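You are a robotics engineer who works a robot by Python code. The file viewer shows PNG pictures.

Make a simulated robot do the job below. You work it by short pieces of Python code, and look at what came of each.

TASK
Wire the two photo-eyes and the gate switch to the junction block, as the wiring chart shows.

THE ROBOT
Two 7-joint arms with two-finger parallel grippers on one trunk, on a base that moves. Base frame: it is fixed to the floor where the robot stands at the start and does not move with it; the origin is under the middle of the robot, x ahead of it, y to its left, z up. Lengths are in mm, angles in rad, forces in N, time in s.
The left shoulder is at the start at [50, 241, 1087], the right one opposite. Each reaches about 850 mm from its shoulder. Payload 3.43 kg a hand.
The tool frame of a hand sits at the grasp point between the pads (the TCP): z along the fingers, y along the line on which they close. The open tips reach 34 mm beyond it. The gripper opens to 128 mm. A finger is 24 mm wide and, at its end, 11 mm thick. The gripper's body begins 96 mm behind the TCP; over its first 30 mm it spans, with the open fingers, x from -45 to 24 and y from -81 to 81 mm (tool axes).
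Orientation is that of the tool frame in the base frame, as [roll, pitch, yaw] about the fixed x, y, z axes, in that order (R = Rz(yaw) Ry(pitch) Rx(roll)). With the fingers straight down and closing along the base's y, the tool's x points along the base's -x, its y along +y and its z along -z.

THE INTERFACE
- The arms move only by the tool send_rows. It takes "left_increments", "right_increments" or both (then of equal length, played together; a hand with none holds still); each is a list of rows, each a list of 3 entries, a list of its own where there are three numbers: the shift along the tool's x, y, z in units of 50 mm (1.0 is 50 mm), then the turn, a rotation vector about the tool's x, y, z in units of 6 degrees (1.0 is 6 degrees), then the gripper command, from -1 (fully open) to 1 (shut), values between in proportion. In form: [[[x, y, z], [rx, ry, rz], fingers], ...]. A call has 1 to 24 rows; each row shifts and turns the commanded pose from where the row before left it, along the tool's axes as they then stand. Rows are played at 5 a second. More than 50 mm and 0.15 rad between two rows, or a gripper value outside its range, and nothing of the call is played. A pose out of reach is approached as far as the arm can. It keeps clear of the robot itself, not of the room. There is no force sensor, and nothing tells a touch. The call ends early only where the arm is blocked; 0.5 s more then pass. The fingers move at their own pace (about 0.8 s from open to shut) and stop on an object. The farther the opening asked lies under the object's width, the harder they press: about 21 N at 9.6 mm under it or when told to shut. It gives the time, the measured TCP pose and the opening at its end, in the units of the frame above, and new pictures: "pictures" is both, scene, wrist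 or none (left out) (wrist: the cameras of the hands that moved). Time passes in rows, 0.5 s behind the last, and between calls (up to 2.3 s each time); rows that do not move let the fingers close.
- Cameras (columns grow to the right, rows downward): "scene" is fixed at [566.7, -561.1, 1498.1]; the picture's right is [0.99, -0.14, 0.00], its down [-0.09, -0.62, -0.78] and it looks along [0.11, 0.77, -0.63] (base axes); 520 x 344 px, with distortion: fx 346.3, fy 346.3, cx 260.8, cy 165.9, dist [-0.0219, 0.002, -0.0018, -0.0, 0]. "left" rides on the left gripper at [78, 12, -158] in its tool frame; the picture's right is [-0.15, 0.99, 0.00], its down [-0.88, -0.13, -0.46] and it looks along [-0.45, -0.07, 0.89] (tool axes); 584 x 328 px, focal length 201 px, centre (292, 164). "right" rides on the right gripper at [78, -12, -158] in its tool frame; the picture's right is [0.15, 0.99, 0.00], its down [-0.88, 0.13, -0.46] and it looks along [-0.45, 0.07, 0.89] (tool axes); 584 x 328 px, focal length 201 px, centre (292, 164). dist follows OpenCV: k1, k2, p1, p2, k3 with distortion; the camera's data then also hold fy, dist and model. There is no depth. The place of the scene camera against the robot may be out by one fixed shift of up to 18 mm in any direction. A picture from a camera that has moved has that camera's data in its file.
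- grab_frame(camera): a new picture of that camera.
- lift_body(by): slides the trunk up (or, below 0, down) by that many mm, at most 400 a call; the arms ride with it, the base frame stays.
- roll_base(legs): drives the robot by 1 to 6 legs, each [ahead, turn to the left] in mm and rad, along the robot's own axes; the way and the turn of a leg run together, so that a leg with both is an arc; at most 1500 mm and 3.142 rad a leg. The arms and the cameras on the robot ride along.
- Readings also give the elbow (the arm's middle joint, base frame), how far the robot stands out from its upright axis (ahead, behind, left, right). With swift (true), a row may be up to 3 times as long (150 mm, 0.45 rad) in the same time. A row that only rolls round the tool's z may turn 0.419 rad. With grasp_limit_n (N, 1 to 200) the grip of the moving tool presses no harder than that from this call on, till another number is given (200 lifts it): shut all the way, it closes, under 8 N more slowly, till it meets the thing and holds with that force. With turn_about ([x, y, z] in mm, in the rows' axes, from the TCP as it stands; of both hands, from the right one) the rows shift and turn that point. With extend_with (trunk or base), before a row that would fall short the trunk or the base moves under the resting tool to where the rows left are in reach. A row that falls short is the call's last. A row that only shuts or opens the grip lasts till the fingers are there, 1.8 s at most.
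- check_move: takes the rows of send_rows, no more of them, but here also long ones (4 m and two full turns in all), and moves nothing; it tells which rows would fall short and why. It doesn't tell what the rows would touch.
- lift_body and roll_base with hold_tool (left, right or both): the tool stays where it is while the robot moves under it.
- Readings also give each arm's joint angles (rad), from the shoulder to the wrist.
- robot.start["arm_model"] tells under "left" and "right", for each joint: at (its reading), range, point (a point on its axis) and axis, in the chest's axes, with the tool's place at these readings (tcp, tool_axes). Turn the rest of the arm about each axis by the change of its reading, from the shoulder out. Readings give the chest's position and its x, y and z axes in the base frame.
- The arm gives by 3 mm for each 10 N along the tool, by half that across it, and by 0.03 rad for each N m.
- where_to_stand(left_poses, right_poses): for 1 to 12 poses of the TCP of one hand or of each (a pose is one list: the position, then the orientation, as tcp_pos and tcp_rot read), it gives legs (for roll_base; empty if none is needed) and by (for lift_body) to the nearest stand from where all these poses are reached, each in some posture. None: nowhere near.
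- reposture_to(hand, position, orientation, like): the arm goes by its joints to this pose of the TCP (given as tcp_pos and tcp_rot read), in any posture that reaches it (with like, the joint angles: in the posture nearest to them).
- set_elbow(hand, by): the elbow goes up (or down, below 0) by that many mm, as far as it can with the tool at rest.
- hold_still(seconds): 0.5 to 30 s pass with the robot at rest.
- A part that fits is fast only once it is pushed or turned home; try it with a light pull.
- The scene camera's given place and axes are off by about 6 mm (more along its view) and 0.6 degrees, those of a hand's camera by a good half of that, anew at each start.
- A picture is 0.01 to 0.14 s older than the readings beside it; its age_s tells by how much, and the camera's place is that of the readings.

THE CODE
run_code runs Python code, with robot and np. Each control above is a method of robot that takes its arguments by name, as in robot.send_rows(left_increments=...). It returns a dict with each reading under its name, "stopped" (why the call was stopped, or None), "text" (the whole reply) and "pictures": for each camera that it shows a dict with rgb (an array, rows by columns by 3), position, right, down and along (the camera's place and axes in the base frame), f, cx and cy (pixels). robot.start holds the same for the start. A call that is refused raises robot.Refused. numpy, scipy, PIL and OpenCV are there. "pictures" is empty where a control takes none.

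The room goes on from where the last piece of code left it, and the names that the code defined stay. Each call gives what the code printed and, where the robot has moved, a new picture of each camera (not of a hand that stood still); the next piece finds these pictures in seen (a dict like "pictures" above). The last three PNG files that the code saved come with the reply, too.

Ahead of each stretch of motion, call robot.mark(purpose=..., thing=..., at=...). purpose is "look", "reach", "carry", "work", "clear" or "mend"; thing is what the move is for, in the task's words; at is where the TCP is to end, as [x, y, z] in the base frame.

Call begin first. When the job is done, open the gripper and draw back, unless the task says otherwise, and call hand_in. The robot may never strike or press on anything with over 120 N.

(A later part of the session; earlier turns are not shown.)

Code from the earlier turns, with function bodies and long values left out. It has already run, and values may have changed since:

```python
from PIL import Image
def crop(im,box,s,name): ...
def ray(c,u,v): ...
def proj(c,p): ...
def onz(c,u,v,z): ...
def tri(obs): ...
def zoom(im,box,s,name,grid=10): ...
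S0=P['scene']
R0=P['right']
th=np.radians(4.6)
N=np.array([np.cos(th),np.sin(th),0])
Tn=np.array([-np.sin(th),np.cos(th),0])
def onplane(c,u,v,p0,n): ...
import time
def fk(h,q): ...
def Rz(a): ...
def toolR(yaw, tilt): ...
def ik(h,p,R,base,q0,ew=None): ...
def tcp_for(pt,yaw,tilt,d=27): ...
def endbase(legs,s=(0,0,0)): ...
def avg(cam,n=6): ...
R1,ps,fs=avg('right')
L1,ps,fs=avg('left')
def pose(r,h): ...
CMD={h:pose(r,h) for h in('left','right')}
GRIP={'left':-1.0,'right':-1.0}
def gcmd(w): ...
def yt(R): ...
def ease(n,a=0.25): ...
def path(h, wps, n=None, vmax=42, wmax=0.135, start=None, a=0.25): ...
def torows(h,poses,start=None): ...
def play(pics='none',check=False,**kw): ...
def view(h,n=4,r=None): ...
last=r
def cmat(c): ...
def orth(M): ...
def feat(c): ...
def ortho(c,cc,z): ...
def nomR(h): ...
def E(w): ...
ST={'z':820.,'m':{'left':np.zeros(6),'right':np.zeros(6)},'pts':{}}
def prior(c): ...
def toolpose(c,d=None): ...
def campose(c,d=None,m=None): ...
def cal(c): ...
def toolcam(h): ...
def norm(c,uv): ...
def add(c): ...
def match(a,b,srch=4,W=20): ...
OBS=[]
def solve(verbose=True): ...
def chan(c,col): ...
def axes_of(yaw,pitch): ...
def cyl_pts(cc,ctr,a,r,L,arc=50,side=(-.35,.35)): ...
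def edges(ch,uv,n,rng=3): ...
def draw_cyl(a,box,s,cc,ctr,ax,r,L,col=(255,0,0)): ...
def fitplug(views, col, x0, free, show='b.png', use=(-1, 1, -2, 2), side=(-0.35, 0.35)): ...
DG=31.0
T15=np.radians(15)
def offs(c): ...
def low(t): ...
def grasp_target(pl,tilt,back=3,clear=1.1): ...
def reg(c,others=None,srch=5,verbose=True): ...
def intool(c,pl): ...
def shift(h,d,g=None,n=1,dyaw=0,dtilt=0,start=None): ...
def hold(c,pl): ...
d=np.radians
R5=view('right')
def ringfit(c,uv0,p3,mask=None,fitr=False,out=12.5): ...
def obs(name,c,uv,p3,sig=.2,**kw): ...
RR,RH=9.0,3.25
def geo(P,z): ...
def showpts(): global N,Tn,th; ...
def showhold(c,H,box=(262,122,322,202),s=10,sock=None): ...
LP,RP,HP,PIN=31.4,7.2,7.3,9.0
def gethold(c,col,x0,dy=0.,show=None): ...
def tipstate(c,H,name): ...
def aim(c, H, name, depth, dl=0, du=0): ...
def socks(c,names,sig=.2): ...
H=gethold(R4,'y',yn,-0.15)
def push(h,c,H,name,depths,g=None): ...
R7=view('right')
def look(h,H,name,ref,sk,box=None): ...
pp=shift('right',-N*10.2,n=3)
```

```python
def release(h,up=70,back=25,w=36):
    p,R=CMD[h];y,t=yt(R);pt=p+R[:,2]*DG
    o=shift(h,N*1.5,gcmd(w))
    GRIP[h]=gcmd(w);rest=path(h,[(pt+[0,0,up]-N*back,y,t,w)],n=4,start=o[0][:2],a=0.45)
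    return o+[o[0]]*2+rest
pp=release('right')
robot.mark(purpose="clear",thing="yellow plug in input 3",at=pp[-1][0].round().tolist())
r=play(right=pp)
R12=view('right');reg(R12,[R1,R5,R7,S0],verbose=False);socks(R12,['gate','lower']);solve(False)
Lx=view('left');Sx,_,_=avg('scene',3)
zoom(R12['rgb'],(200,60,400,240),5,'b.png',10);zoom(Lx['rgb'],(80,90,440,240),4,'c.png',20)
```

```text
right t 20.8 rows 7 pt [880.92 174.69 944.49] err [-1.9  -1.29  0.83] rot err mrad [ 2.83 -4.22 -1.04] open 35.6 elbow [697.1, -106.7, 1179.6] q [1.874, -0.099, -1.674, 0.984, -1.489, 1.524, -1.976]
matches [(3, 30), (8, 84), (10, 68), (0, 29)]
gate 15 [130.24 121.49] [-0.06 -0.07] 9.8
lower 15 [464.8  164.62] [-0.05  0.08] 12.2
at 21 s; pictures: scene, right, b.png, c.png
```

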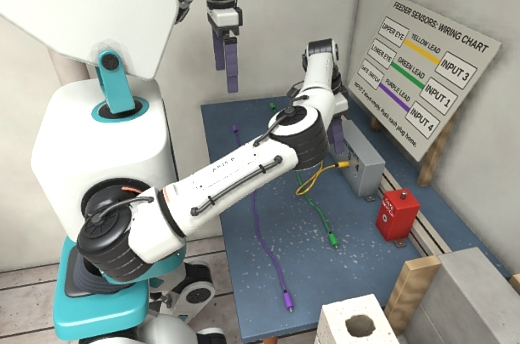

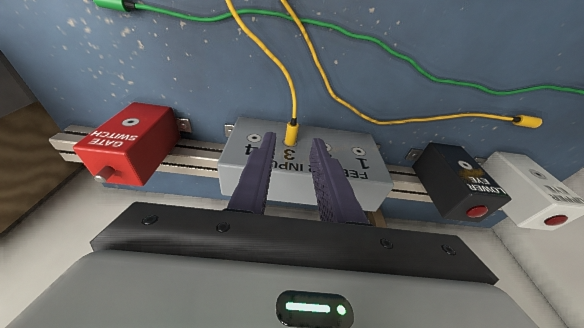

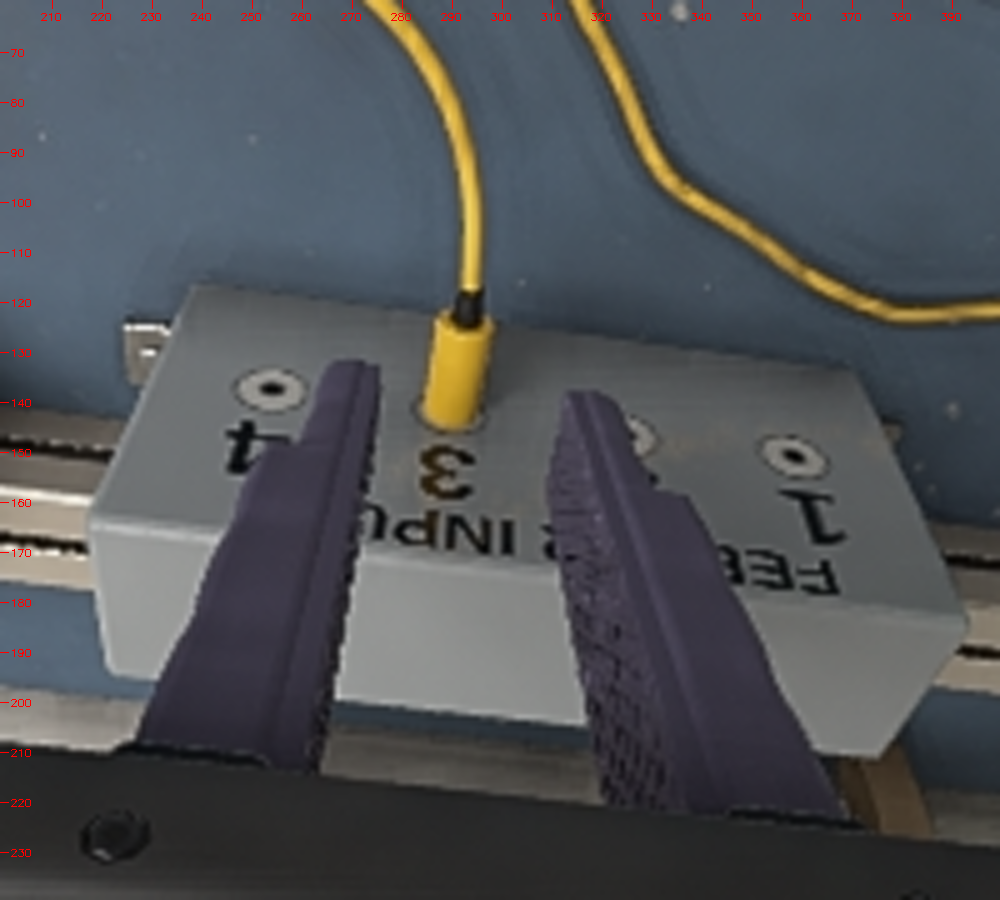

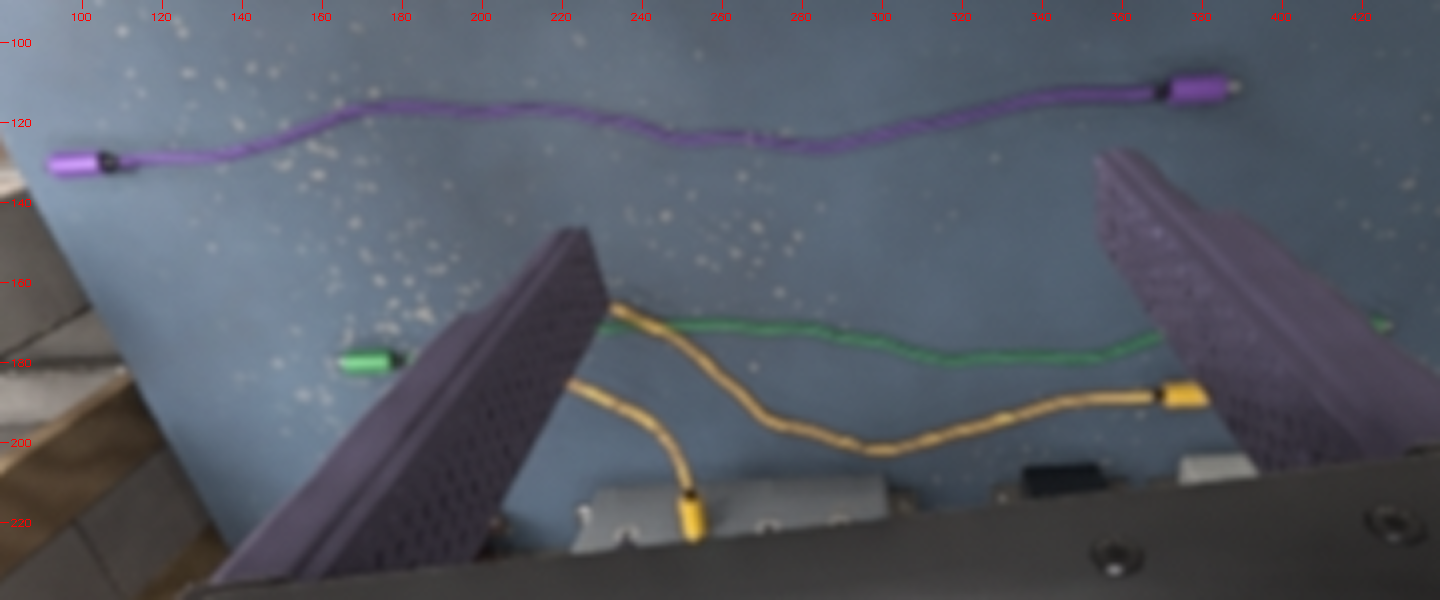

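```python
socks(R12,['s4','s1'])
p3=ST['pts']['lower']+Tn*124
print(proj(cal(R12),p3),proj(cal(S0),p3),proj(cal(R1),p3))
zoom(R12['rgb'],(400,100,584,240),7,'b.png',10)
add(Lx);print([(a['id'],match(a,Lx,5)) for a in (S0,R1,L1,R12,R5)]);solve(False)
c0=onz(cal(R12),529,122,ST['z']+HP);print(c0)
yf=fitplug([R12,Lx],'y',[*c0,th+np.pi/2,0,RP,LP],[0,1,3],'c.png',use=(-1,1,-2))
print('jb top',onplane(cal(R12),300,172.3,ST['pts']['s3'],N))
```

```text
s4 15 [253.95 137.35] [-0.09 -0.03] 10.8
s1 15 [358.29 150.8 ] [-0.01 -0.  ] 11.1
[539.65 174.26] [304.73  99.94] [470.22 238.65]
[(0, 56), (3, 48), (4, 79), (15, 7), (8, 14)]
[837.38 528.59 826.92]
plug [837.13 519.6  826.92] h 7.3 yaw 93.98 pitch 0.0 r,L [ 7.2 31.4] rms 0.37
jb top [923.23 194.23 932.79]
at 21 s; pictures: b.png, c.png
```

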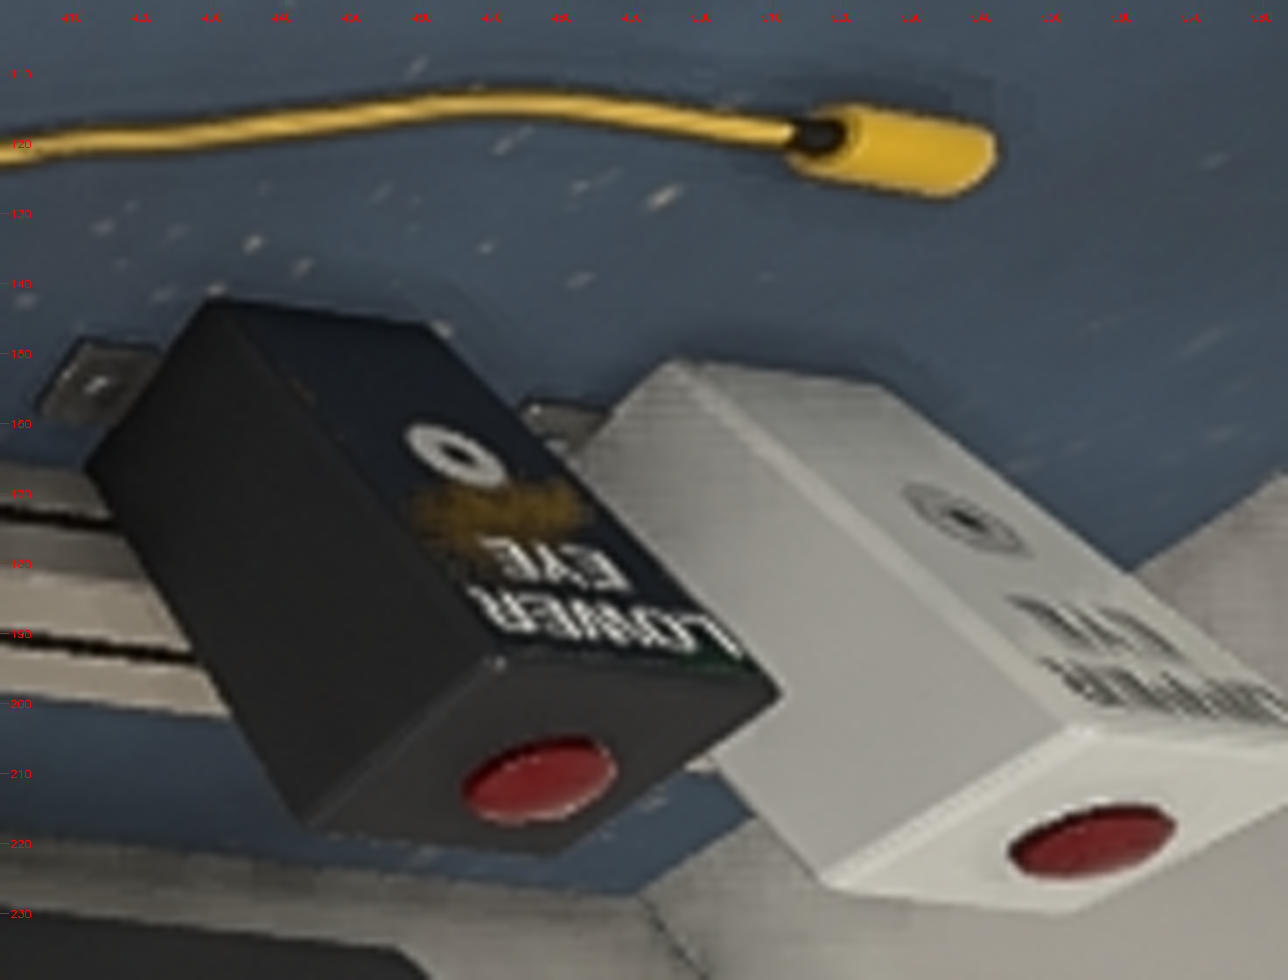

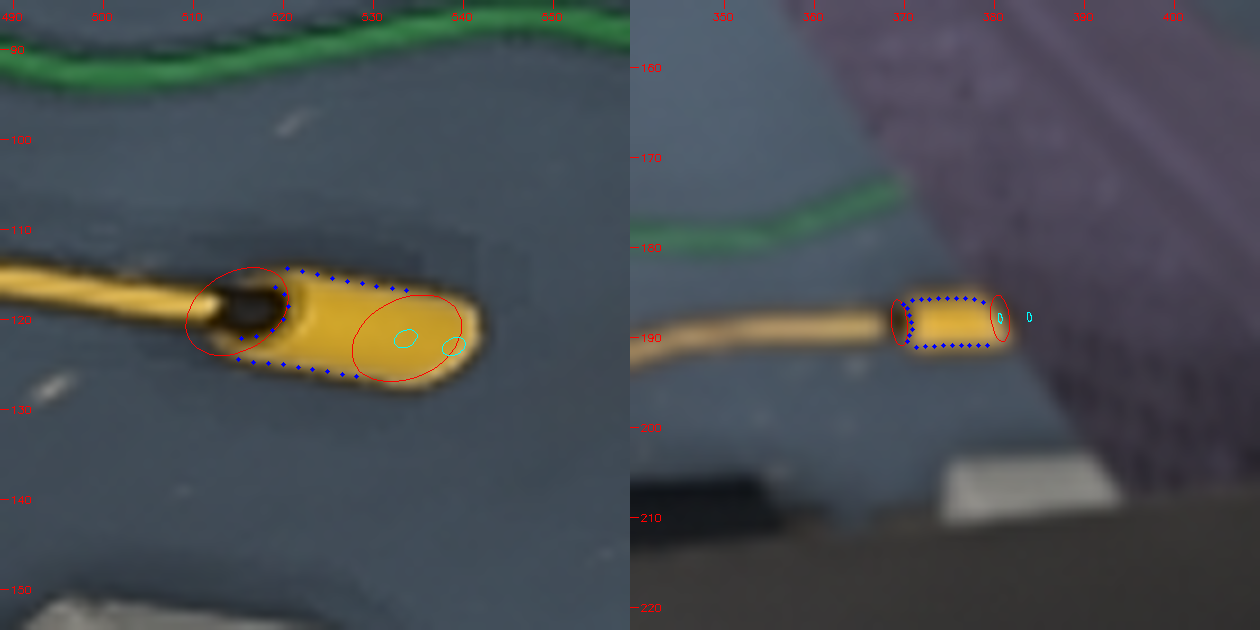

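```python
obs('upper',R12,(537.8,173.8),p3,.4);OBS.append(('upper',0,305.0,100.2,.6));OBS.append(('upper',R1['id'],470,238.7,1.0));ST['pts']['upper']=p3.copy();solve(False);showpts()
print('black top',onplane(cal(R12),491,197,ST['pts']['s3'],N),'white top',onplane(cal(R12),553.5,203.5,ST['pts']['s3'],N))
c0=onz(cal(R1),504,202.5,ST['z']+HP);print(c0,onz(cal(S0),272,105,ST['z']+HP))
gf=fitplug([R1,R0],'g',[*c0,th+np.pi/2,0,RP,LP],[0,1,3],'c.png',use=(-1,1,2))
ygf=d(94)
pre=np.array([gf[0],gf[1]-3,ST['z']+7.3])-toolR(ygf,T15)[:,2]*55
pp=path('left',[(pre,ygf,T15,46)])
play(left=pp,check=True)
print(ik('left',pp[-1][0],pp[-1][1],(*last['chest position'][:2],0.162,1087),np.array(last['left_joint angles'])))
```

```text
upper 15 [537.61 173.83] [-0.46  0.15] 10.6
th 4.58 {'gate': (935.86, -110.24, 54.95), 'lower': (935.86, 370.18, 54.97), 's1': (935.78, 205.06, 54.89), 's2': (935.79, 154.99, 54.9), 's3': (935.79, 104.92, 54.9), 's4': (935.77, 54.86, 54.88), 'upper': (935.84, 490.71, 54.94)}
black top [903.59 439.36 936.42] white top [896.42 528.85 934.8 ]
[780.26 633.51 826.91] [782.24 633.08 826.91]
plug [782.39 623.42 826.91] h 7.3 yaw 92.92 pitch 0.0 r,L [ 7.2 31.4] rms 0.23
15 every row is in reach
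(array([ 1.88,  0.93, -1.92,  1.2 ,  1.52, -1.58,  1.71]), np.float64(0.0012647318678426377), array([ 487.6 ,  537.9 , 1141.15]), np.float64(526.507876113234))
at 21 s; pictures: scene, c.png
```

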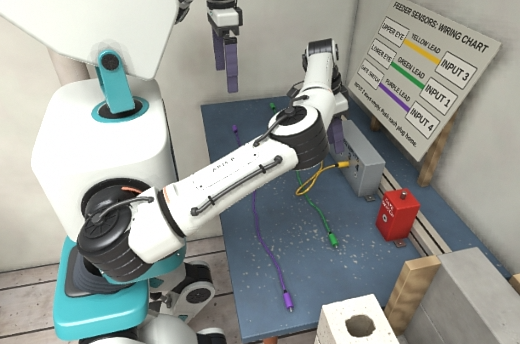

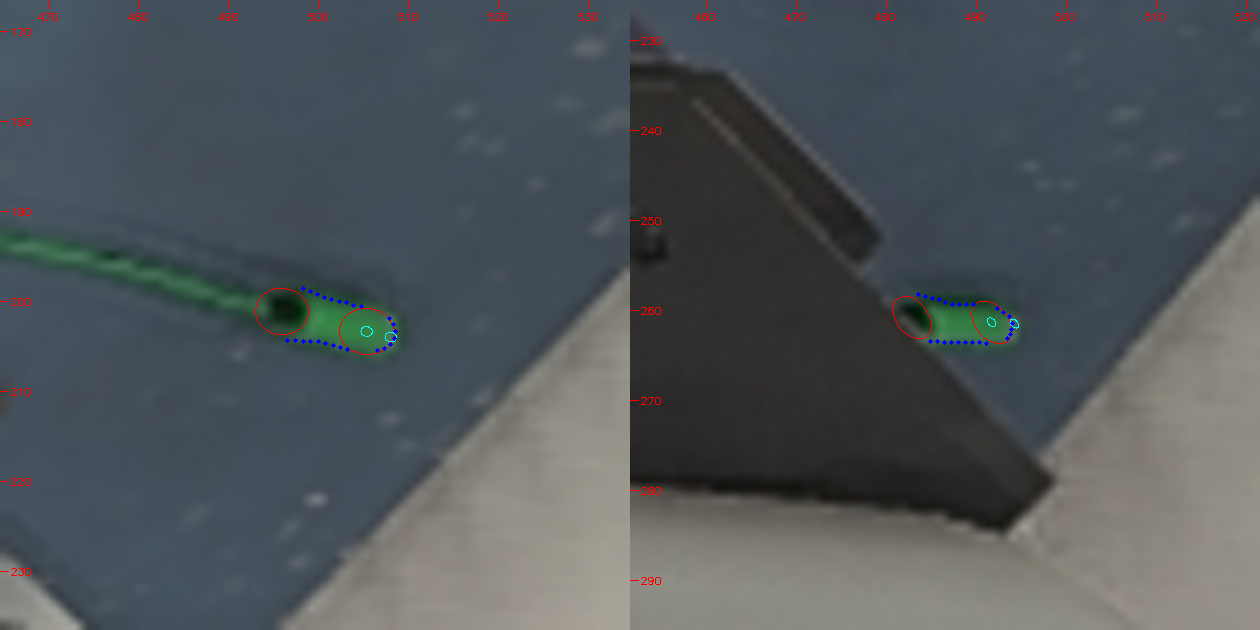

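```python
robot.mark(purpose="reach",thing="green lead's left plug",at=(gf[:3]-toolR(ygf,T15)[:,2]*DG).round().tolist())
r=play(left=pp)
L2=view('left');reg(L2,[R1,L1,Lx,R12,S0],verbose=False);print(ST['z'],ST['m'],L2['d'])
gf=fitplug([L2],'g',[*gf[:2],ST['z']+HP,gf[3],0,RP,LP],[0,1,3,5,6],'a.png');print(offs(L2))
zoom(L2['rgb'],(240,110,350,190),10,'b.png',10)
```

```text
left t 24.4 rows 15 pt [784.99 607.47 879.67] err [ 1.66  1.18 -0.38] rot err mrad [ 2.09  1.69 -0.6 ] open 50.2 elbow [488.8, 535.1, 1151.3] q [1.932, 0.916, -2.012, 1.19, 1.567, -1.552, 1.705]
matches [(3, 14), (4, 12), (16, 12), (15, 6), (0, 5)]
819.1831184174686 {'left': array([ 0.98,  2.44, -0.38, -3.78, -0.31,  1.88]), 'right': array([-0.96, -1.26,  1.71, -3.61,  2.74,  5.04])} [-0.84  0.33 -0.05  0.2   0.12 -1.23]
plug [782.47 623.38 826.48] h 7.3 yaw 93.05 pitch 0.0 r,L [ 7.13 32.76] rms 0.36
(array([1.2 , 1.13, 0.33]), np.float64(-0.0026755644510507715), np.float64(0.0015549129419390462))
at 24 s; pictures: scene, left, a.png, b.png
```

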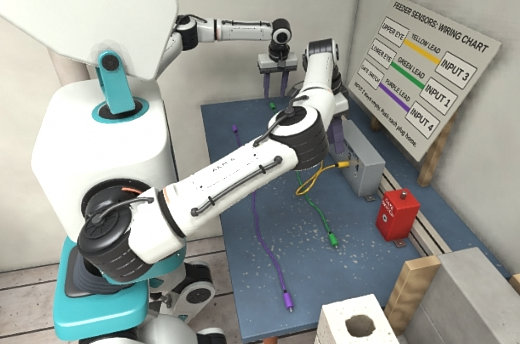

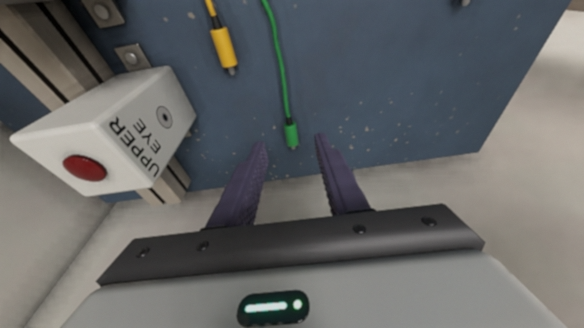

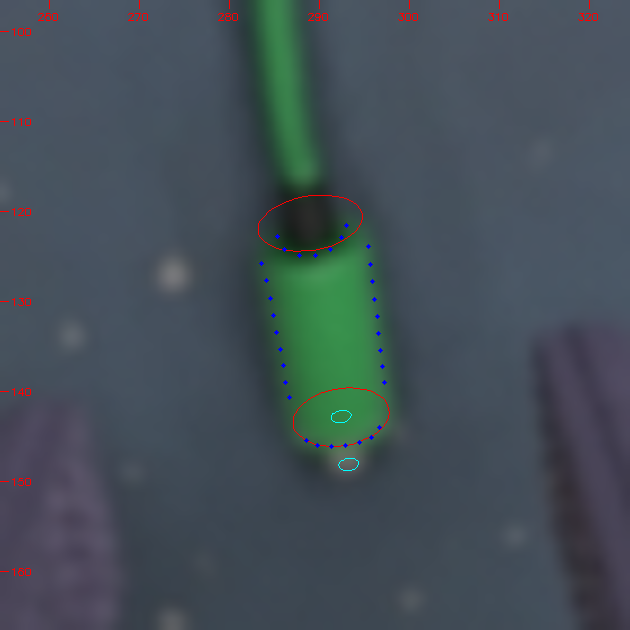

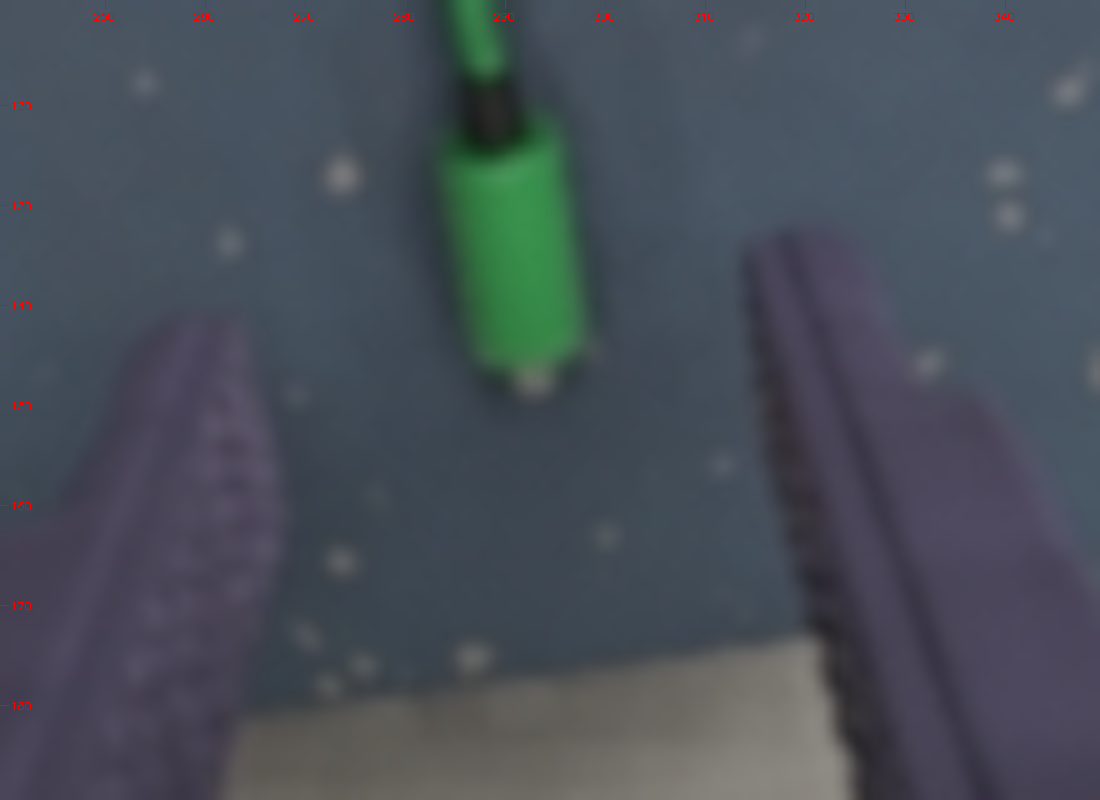

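```python
socks(L2,['upper'],.25);solve(False);showpts();print(ST['z'],ST['m'],L2['d'])
gf=fitplug([L2],'g',[*gf[:2],ST['z']+HP,gf[3],0,RP,LP],[0,1,3],None,use=(-1,1,2))
o=offs(L2);g=grasp_target(gf,T15,clear=1.0);print(o,g)
pp=path('left',[(g-o[0],gf[3]-o[1],T15-o[2],None)],n=5,a=0.4)
pp=[(p,R,gcmd(32)) for p,R,_ in pp]
r=play(left=pp)
L3=view('left');reg(L3,[L2,R1,L1],verbose=False);socks(L3,['upper'],.25);solve(False)
gf=fitplug([L2,L3],'g',gf,[0,1,2,3],'a.png',use=(-1,1,2));intool(L3,gf);print(offs(L3))
zoom(L3['rgb'],(240,110,350,190),10,'b.png',10)
```

```text
upper 17 [164.74 116.96] [-0.17 -0.14] 11.6
th 4.52 {'gate': (936.15, -109.59, 54.99), 'lower': (936.15, 370.93, 55.02), 's1': (936.08, 205.79, 54.92), 's2': (936.09, 155.71, 54.93), 's3': (936.09, 105.63, 54.93), 's4': (936.07, 55.55, 54.92), 'upper': (936.1, 491.35, 54.98)}
819.1792069346757 {'left': array([ 0.97,  2.44, -0.39, -3.75, -0.32,  1.87]), 'right': array([-0.96, -1.26,  1.72, -3.61,  2.74,  5.03])} [-0.84  0.33 -0.04  0.16  0.09 -1.23]
plug [782.43 624.01 826.48] h 7.3 yaw 92.92 pitch 0.0 r,L [ 7.2 31.4] rms 0.11
(array([1.2 , 1.13, 0.34]), np.float64(-0.0026693738621856866), np.float64(0.0015149306010199814)) [782.58 621.02 826.18]
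left t 25.7 rows 5 pt [781.5  618.88 826.15] err [ 0.3  -1.02  0.3 ] rot err mrad [0.52 3.51 8.03] open 32.2 elbow [489.3, 540.7, 1134.1] q [1.841, 0.934, -2.047, 1.182, 1.555, -1.431, 1.698]
matches [(17, 42), (3, 13), (4, 10)]
upper 18 [116.8  143.01] [-0.04  0.22] 15.0
plug [782.5  624.02 826.34] h 7.16 yaw 92.97 pitch 0.0 r,L [ 7.2 31.4] rms 0.12
plug in tool [-4.4  -0.86 31.88] dyaw -0.43 tilt 15.02 tip clearance 0.81
(array([ 0.53, -0.38,  0.21]), np.float64(0.005632768177336267), np.float64(0.0018961971075543982))
at 26 s; pictures: scene, left, a.png, b.png
```

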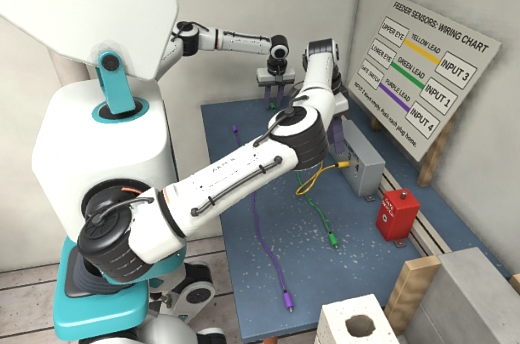

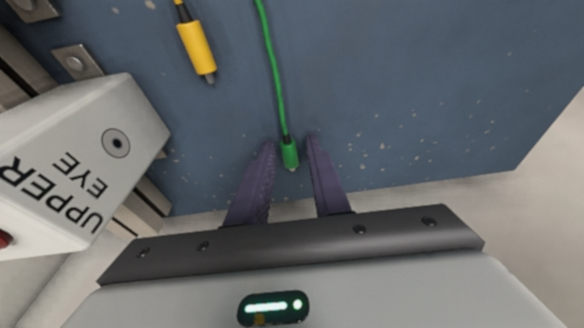

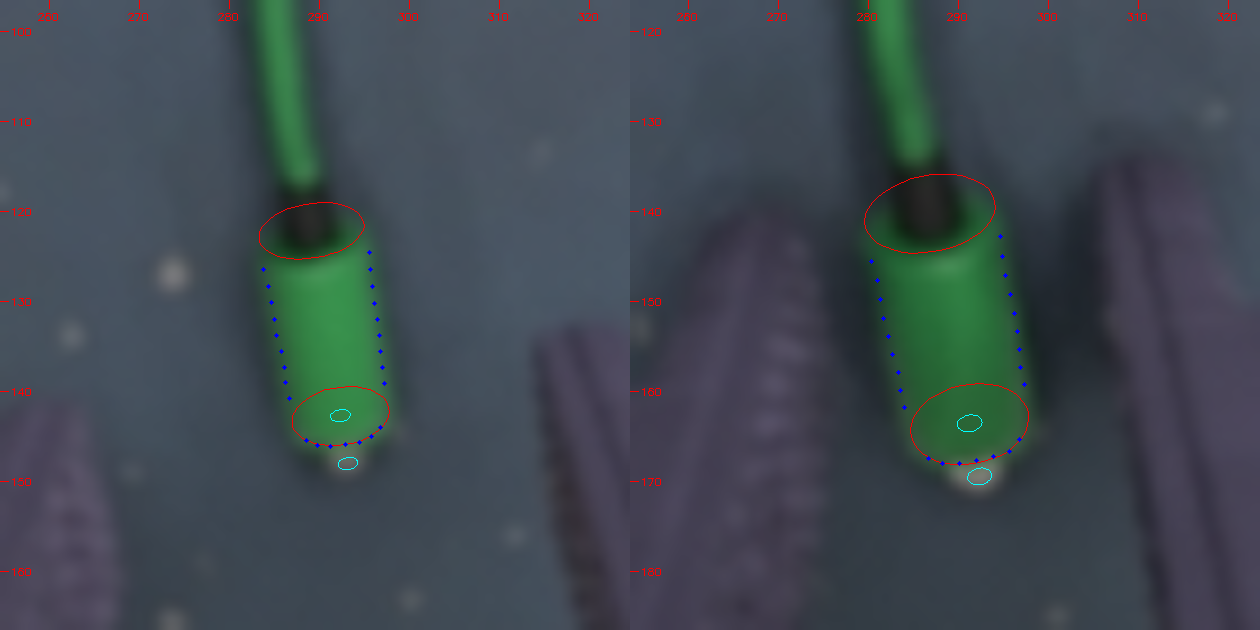

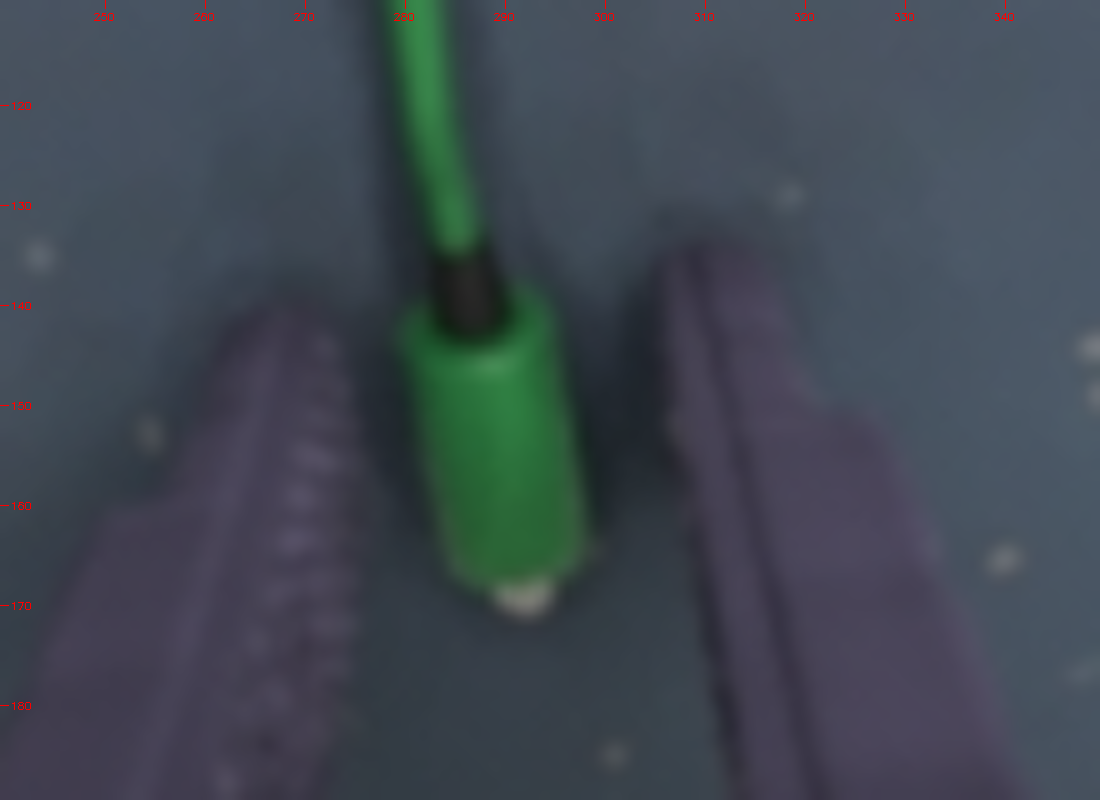

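```python
t0=time.time()
r=play(left=shift('left',[0.6,0,0],1.0))
L4=view('left');reg(L4,[L2,L3],verbose=False);socks(L4,['upper'],.25);solve(False)
def gethold(c,col,x0,dy=0.,show=None):
    use=(1,2) if c['hand']=='right' else (-1,2)
    pl=fitplug([c],col,[x0[0],x0[1],ST['z']+HP,yt(toolpose(c)[1])[0],0,RP,LP],[0,1],show,use=use);H=hold(c,pl)
    return (H[0]+[0,dy,0],H[1]*[1,0,1])
H=gethold(L4,'g',gf,show='b.png');print(H,offs(L4),time.time()-t0)
BL=(262,124,322,204)
Image.fromarray(np.hstack([showhold(L4,H,BL),zoom(L4['rgb'],BL,10,None)])).save('a.png')
```

```text
left t 26.5 rows 1 pt [783.62 619.95 825.57] err [ 1.6  -0.02 -0.3 ] rot err mrad [ 2.74 -0.43 -4.05] open 13.6 elbow [492.7, 541.2, 1128.9] q [1.841, 0.935, -2.046, 1.187, 1.553, -1.426, 1.693]
matches [(17, 43), (18, 45)]
upper 19 [118.41 144.27] [-0.1   0.07] 15.8
plug [781.73 623.31 826.5 ] h 7.3 yaw 92.84 pitch 0.0 r,L [ 7.2 31.4] rms 0.39
(array([-3.82,  0.93, 31.56]), array([-0.97, -0.  ,  0.26])) (array([ 0.87, -0.36,  0.2 ]), np.float64(-0.004043682346109634), np.float64(0.0027985471695085584)) 16.154630661010742
at 27 s; pictures: scene, left, b.png, a.png
```

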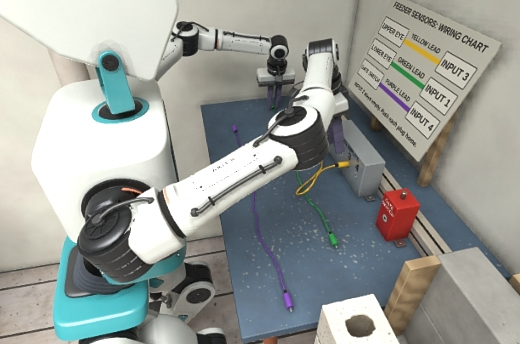

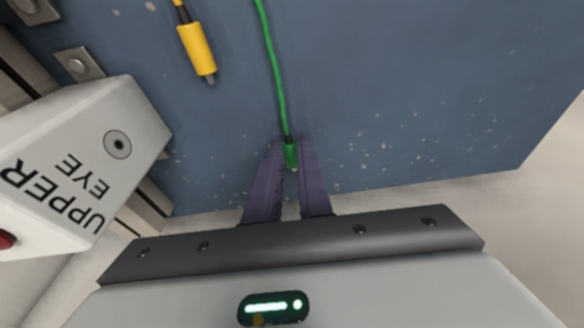

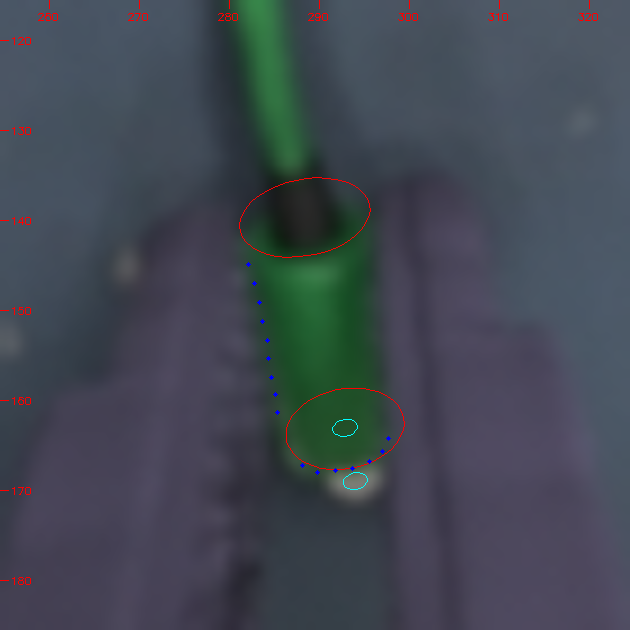

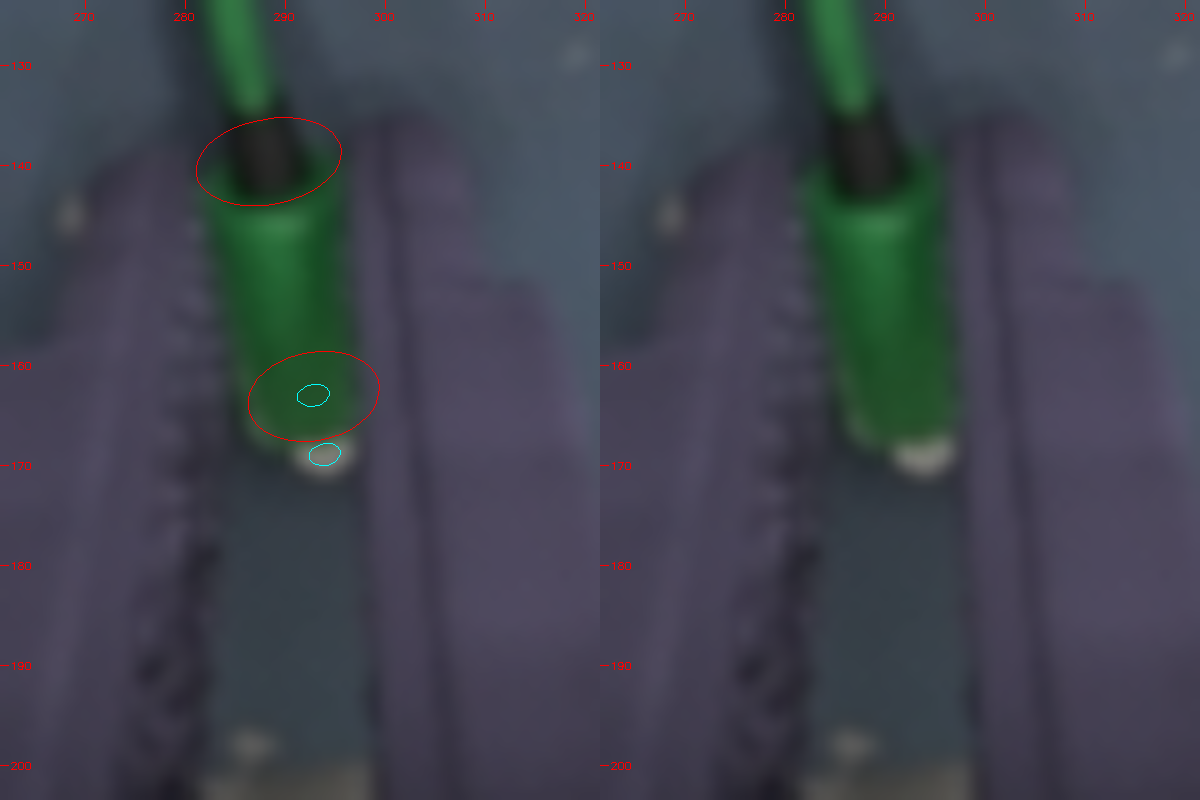

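```python
g,y_,t_=aim(L4,H,'lower',-7,dl=1);print(g,np.degrees([y_,t_]))
p0=CMD['left'][0]+CMD['left'][1][:,2]*DG
pp=path('left',[(p0+[-2,-8,42],d(84),t_,None),([790,510,900],d(35),t_,None),(g-N*35+[0,0,3],y_+.03,t_,None),(g,y_,t_,None)])
play(left=pp,check=True)
robot.mark(purpose="carry",thing="green lead's plug to the lower eye",at=pp[-1][0].round().tolist())
r=play(left=pp)
L5=view('left');reg(L5,[R5,R12,L1,Lx,R1,L2],verbose=False)
tipstate(L5,H,'lower');print({k:proj(cal(L5),v).round(1) for k,v in ST['pts'].items()})
Rx=view('right')
Image.fromarray(np.hstack([showhold(L5,H,BL,sock=ST['pts']['lower']),zoom(L5['rgb'],BL,10,None)])).save('a.png')
zoom(Rx['rgb'],(380,80,584,240),6,'b.png',10)
```

```text
[867.83 441.37 873.58] [ 4.76 14.91]
18 every row is in reach
left t 30.6 rows 18 pt [868.27 441.93 872.37] err [ 0.32  0.69 -1.23] rot err mrad [-4.11 -4.07 -0.62] open 13.6 elbow [510.2, 525.8, 1147.2] q [1.871, 0.843, -1.902, 1.401, 1.67, -1.264, 0.461]
matches [(8, 15), (15, 19), (4, 5), (16, 2), (3, 3), (17, 15)]
tip vs lower : depth -7.58 left 0.86 up -1.43 yaw 0.2 pitch -0.03
{'gate': array([-73.2, 220.4]), 'lower': array([294.3, 174.7]), 's1': array([156.8, 191.7]), 's2': array([117.6, 196.6]), 's3': array([ 79.5, 201.3]), 's4': array([ 42.4, 205.9]), 'upper': array([403.3, 161.2])}
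at 31 s; pictures: scene, left, a.png, b.png
```

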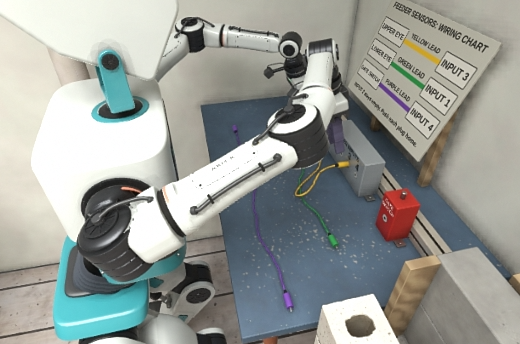

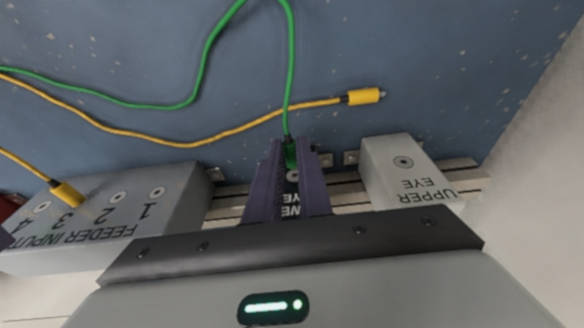

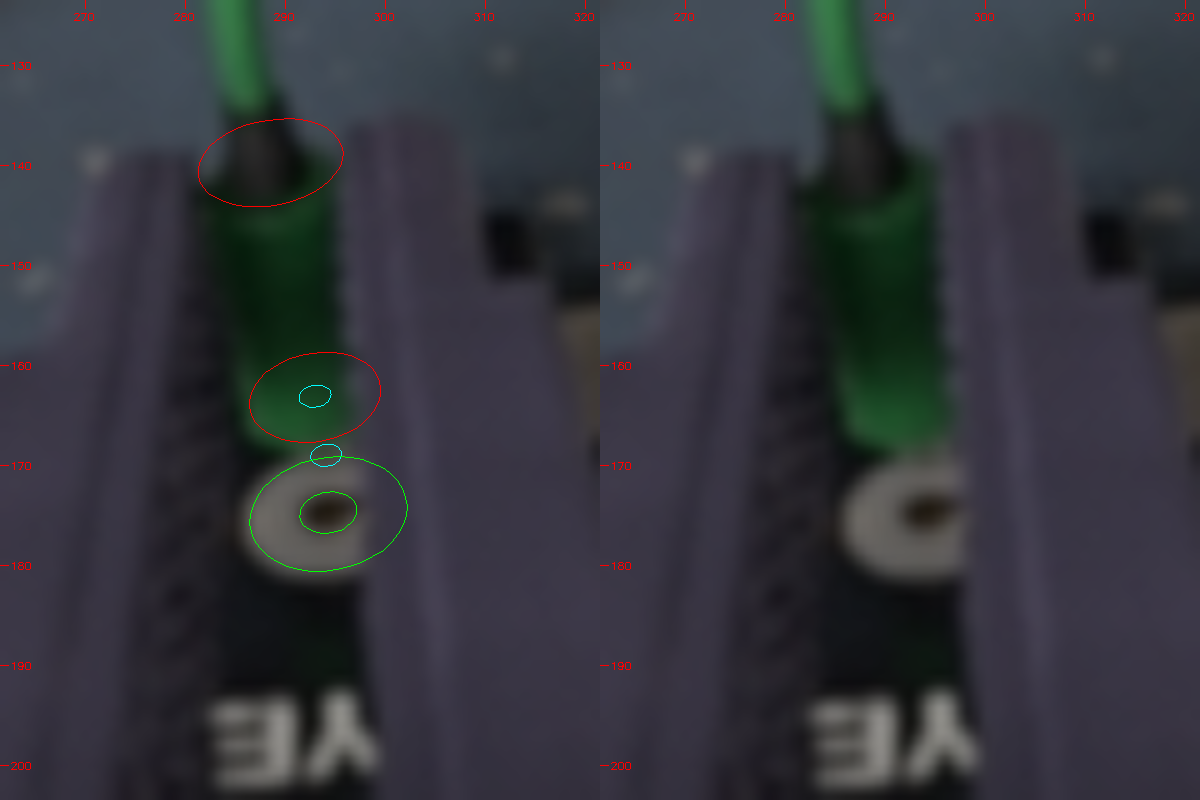

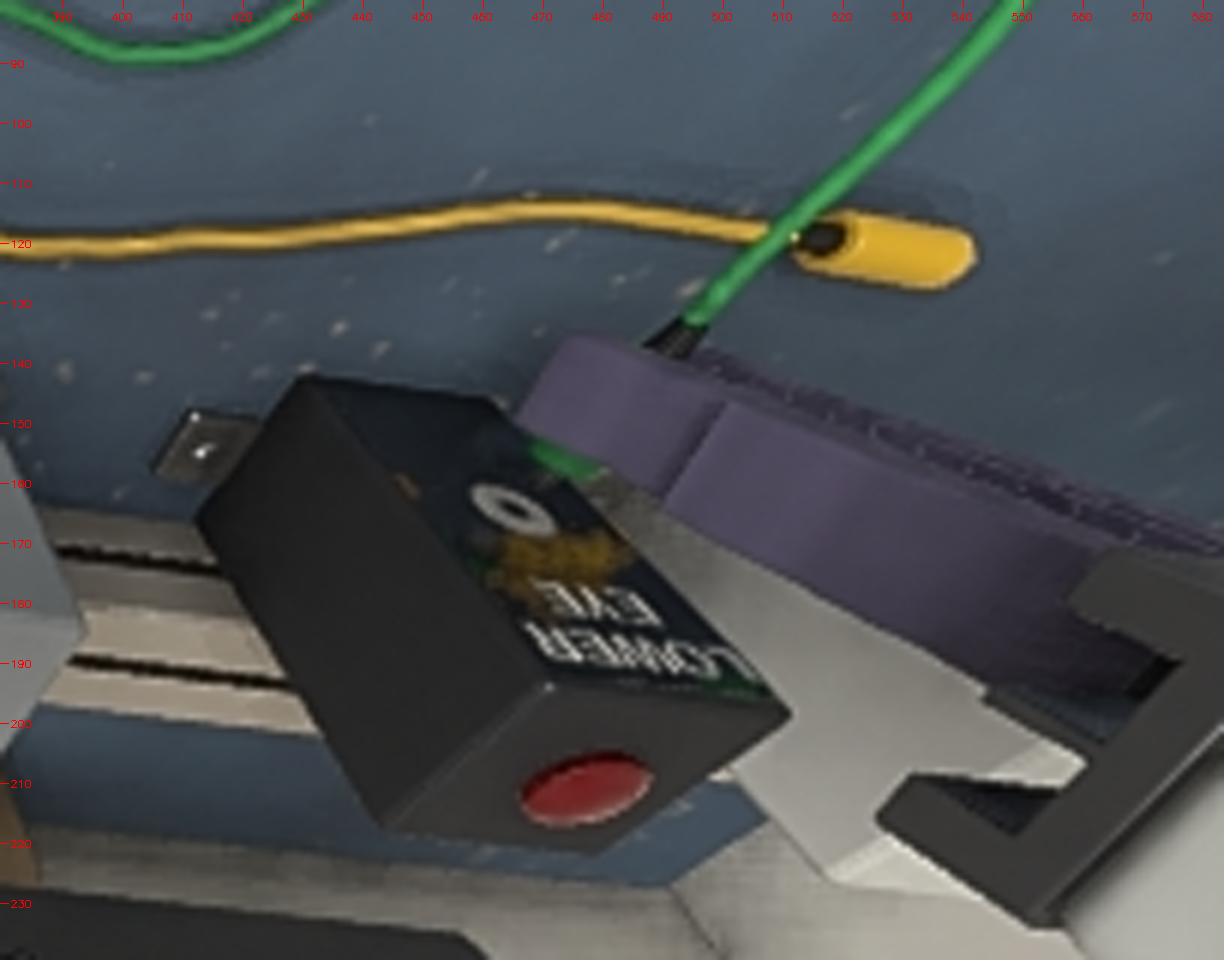

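```python
socks(L5,['upper','s1','s2','s4','lower*'],.25)
add(Rx);print([match(a,Rx,4) for a in (R12,R5,L5)]);solve(False);socks(Rx,['gate','s4','s1','lower']);solve(False);showpts()
H=gethold(L4,'g',gf);print(H);tipstate(L5,H,'lower')
def side(c,H,cv,name,s=16,w=22):
    p,R=toolpose(c);ctr=p+R@H[0];a=R@H[1];u,v=proj(cal(cv),ctr+a*LP/2).astype(int);box=np.array([u-w,v-w,u+w,v+w]);im=zoom(cv['rgb'],box,s,None,10);raw=im.copy()
    draw_cyl(im,box,s,cal(cv),ctr,a,RP,LP);draw_cyl(im,box,s,cal(cv),ctr+a*(LP/2+4.5),a,2.5,9,(0,255,255))
    for r_ in(RR,RH): draw_cyl(im,box,s,cal(cv),ST['pts'][name],N,r_,0,(0,255,0))
    return np.hstack([im,raw])
Image.fromarray(side(L5,H,Rx,'lower')).save('b.png')
def enh(c,box,s,g=2.2):
    a=zoom(np.clip(c['f32']*g,0,255).astype(np.uint8),box,s,None,10);return a
a=enh(L5,BL,10);tc=toolcam('left');draw_cyl(a,np.array(BL),10,tc,H[0],H[1],RP,LP);draw_cyl(a,np.array(BL),10,tc,H[0]+H[1]*20.2,H[1],2.5,9,(0,255,255))
Image.fromarray(np.hstack([a,enh(L5,BL,10),enh(L4,BL,10)])).save('a.png')
```

```text
upper 20 [403.08 161.4 ] [-0.37  0.27] 9.6
s1 20 [156.72 191.74] [-0.15  0.03] 6.1
s2 20 [117.32 196.55] [-0.51 -0.14] 6.4
s4 20 [ 41.95 206.02] [-0.54  0.09] 7.7
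lower 20 [293.7  174.86] [-0.71  0.07] 5.8
[78, 70, 19]
gate 21 [130.26 121.14] [-0.19 -0.25] 10.1
s4 21 [254.11 137.13] [-0.03 -0.12] 12.3
s1 21 [358.5  150.66] [ 0.04 -0.1 ] 11.8
lower 21 [465.12 164.59] [0.07 0.01] 11.1
th 4.5 {'gate': (936.21, -109.18, 55.09), 'lower': (936.21, 371.25, 55.16), 's1': (936.1, 206.16, 55.07), 's2': (936.1, 156.08, 55.07), 's3': (936.1, 106.02, 55.07), 's4': (936.08, 55.96, 55.07), 'upper': (936.23, 491.82, 55.12)}
plug [781.95 623.27 826.56] h 7.3 yaw 92.84 pitch 0.0 r,L [ 7.2 31.4] rms 0.39
(array([-3.66,  0.78, 31.51]), array([-0.97,  0.  ,  0.26]))
tip vs lower : depth -7.64 left 0.88 up -1.57 yaw 0.25 pitch -0.04
at 31 s; pictures: b.png, a.png
```

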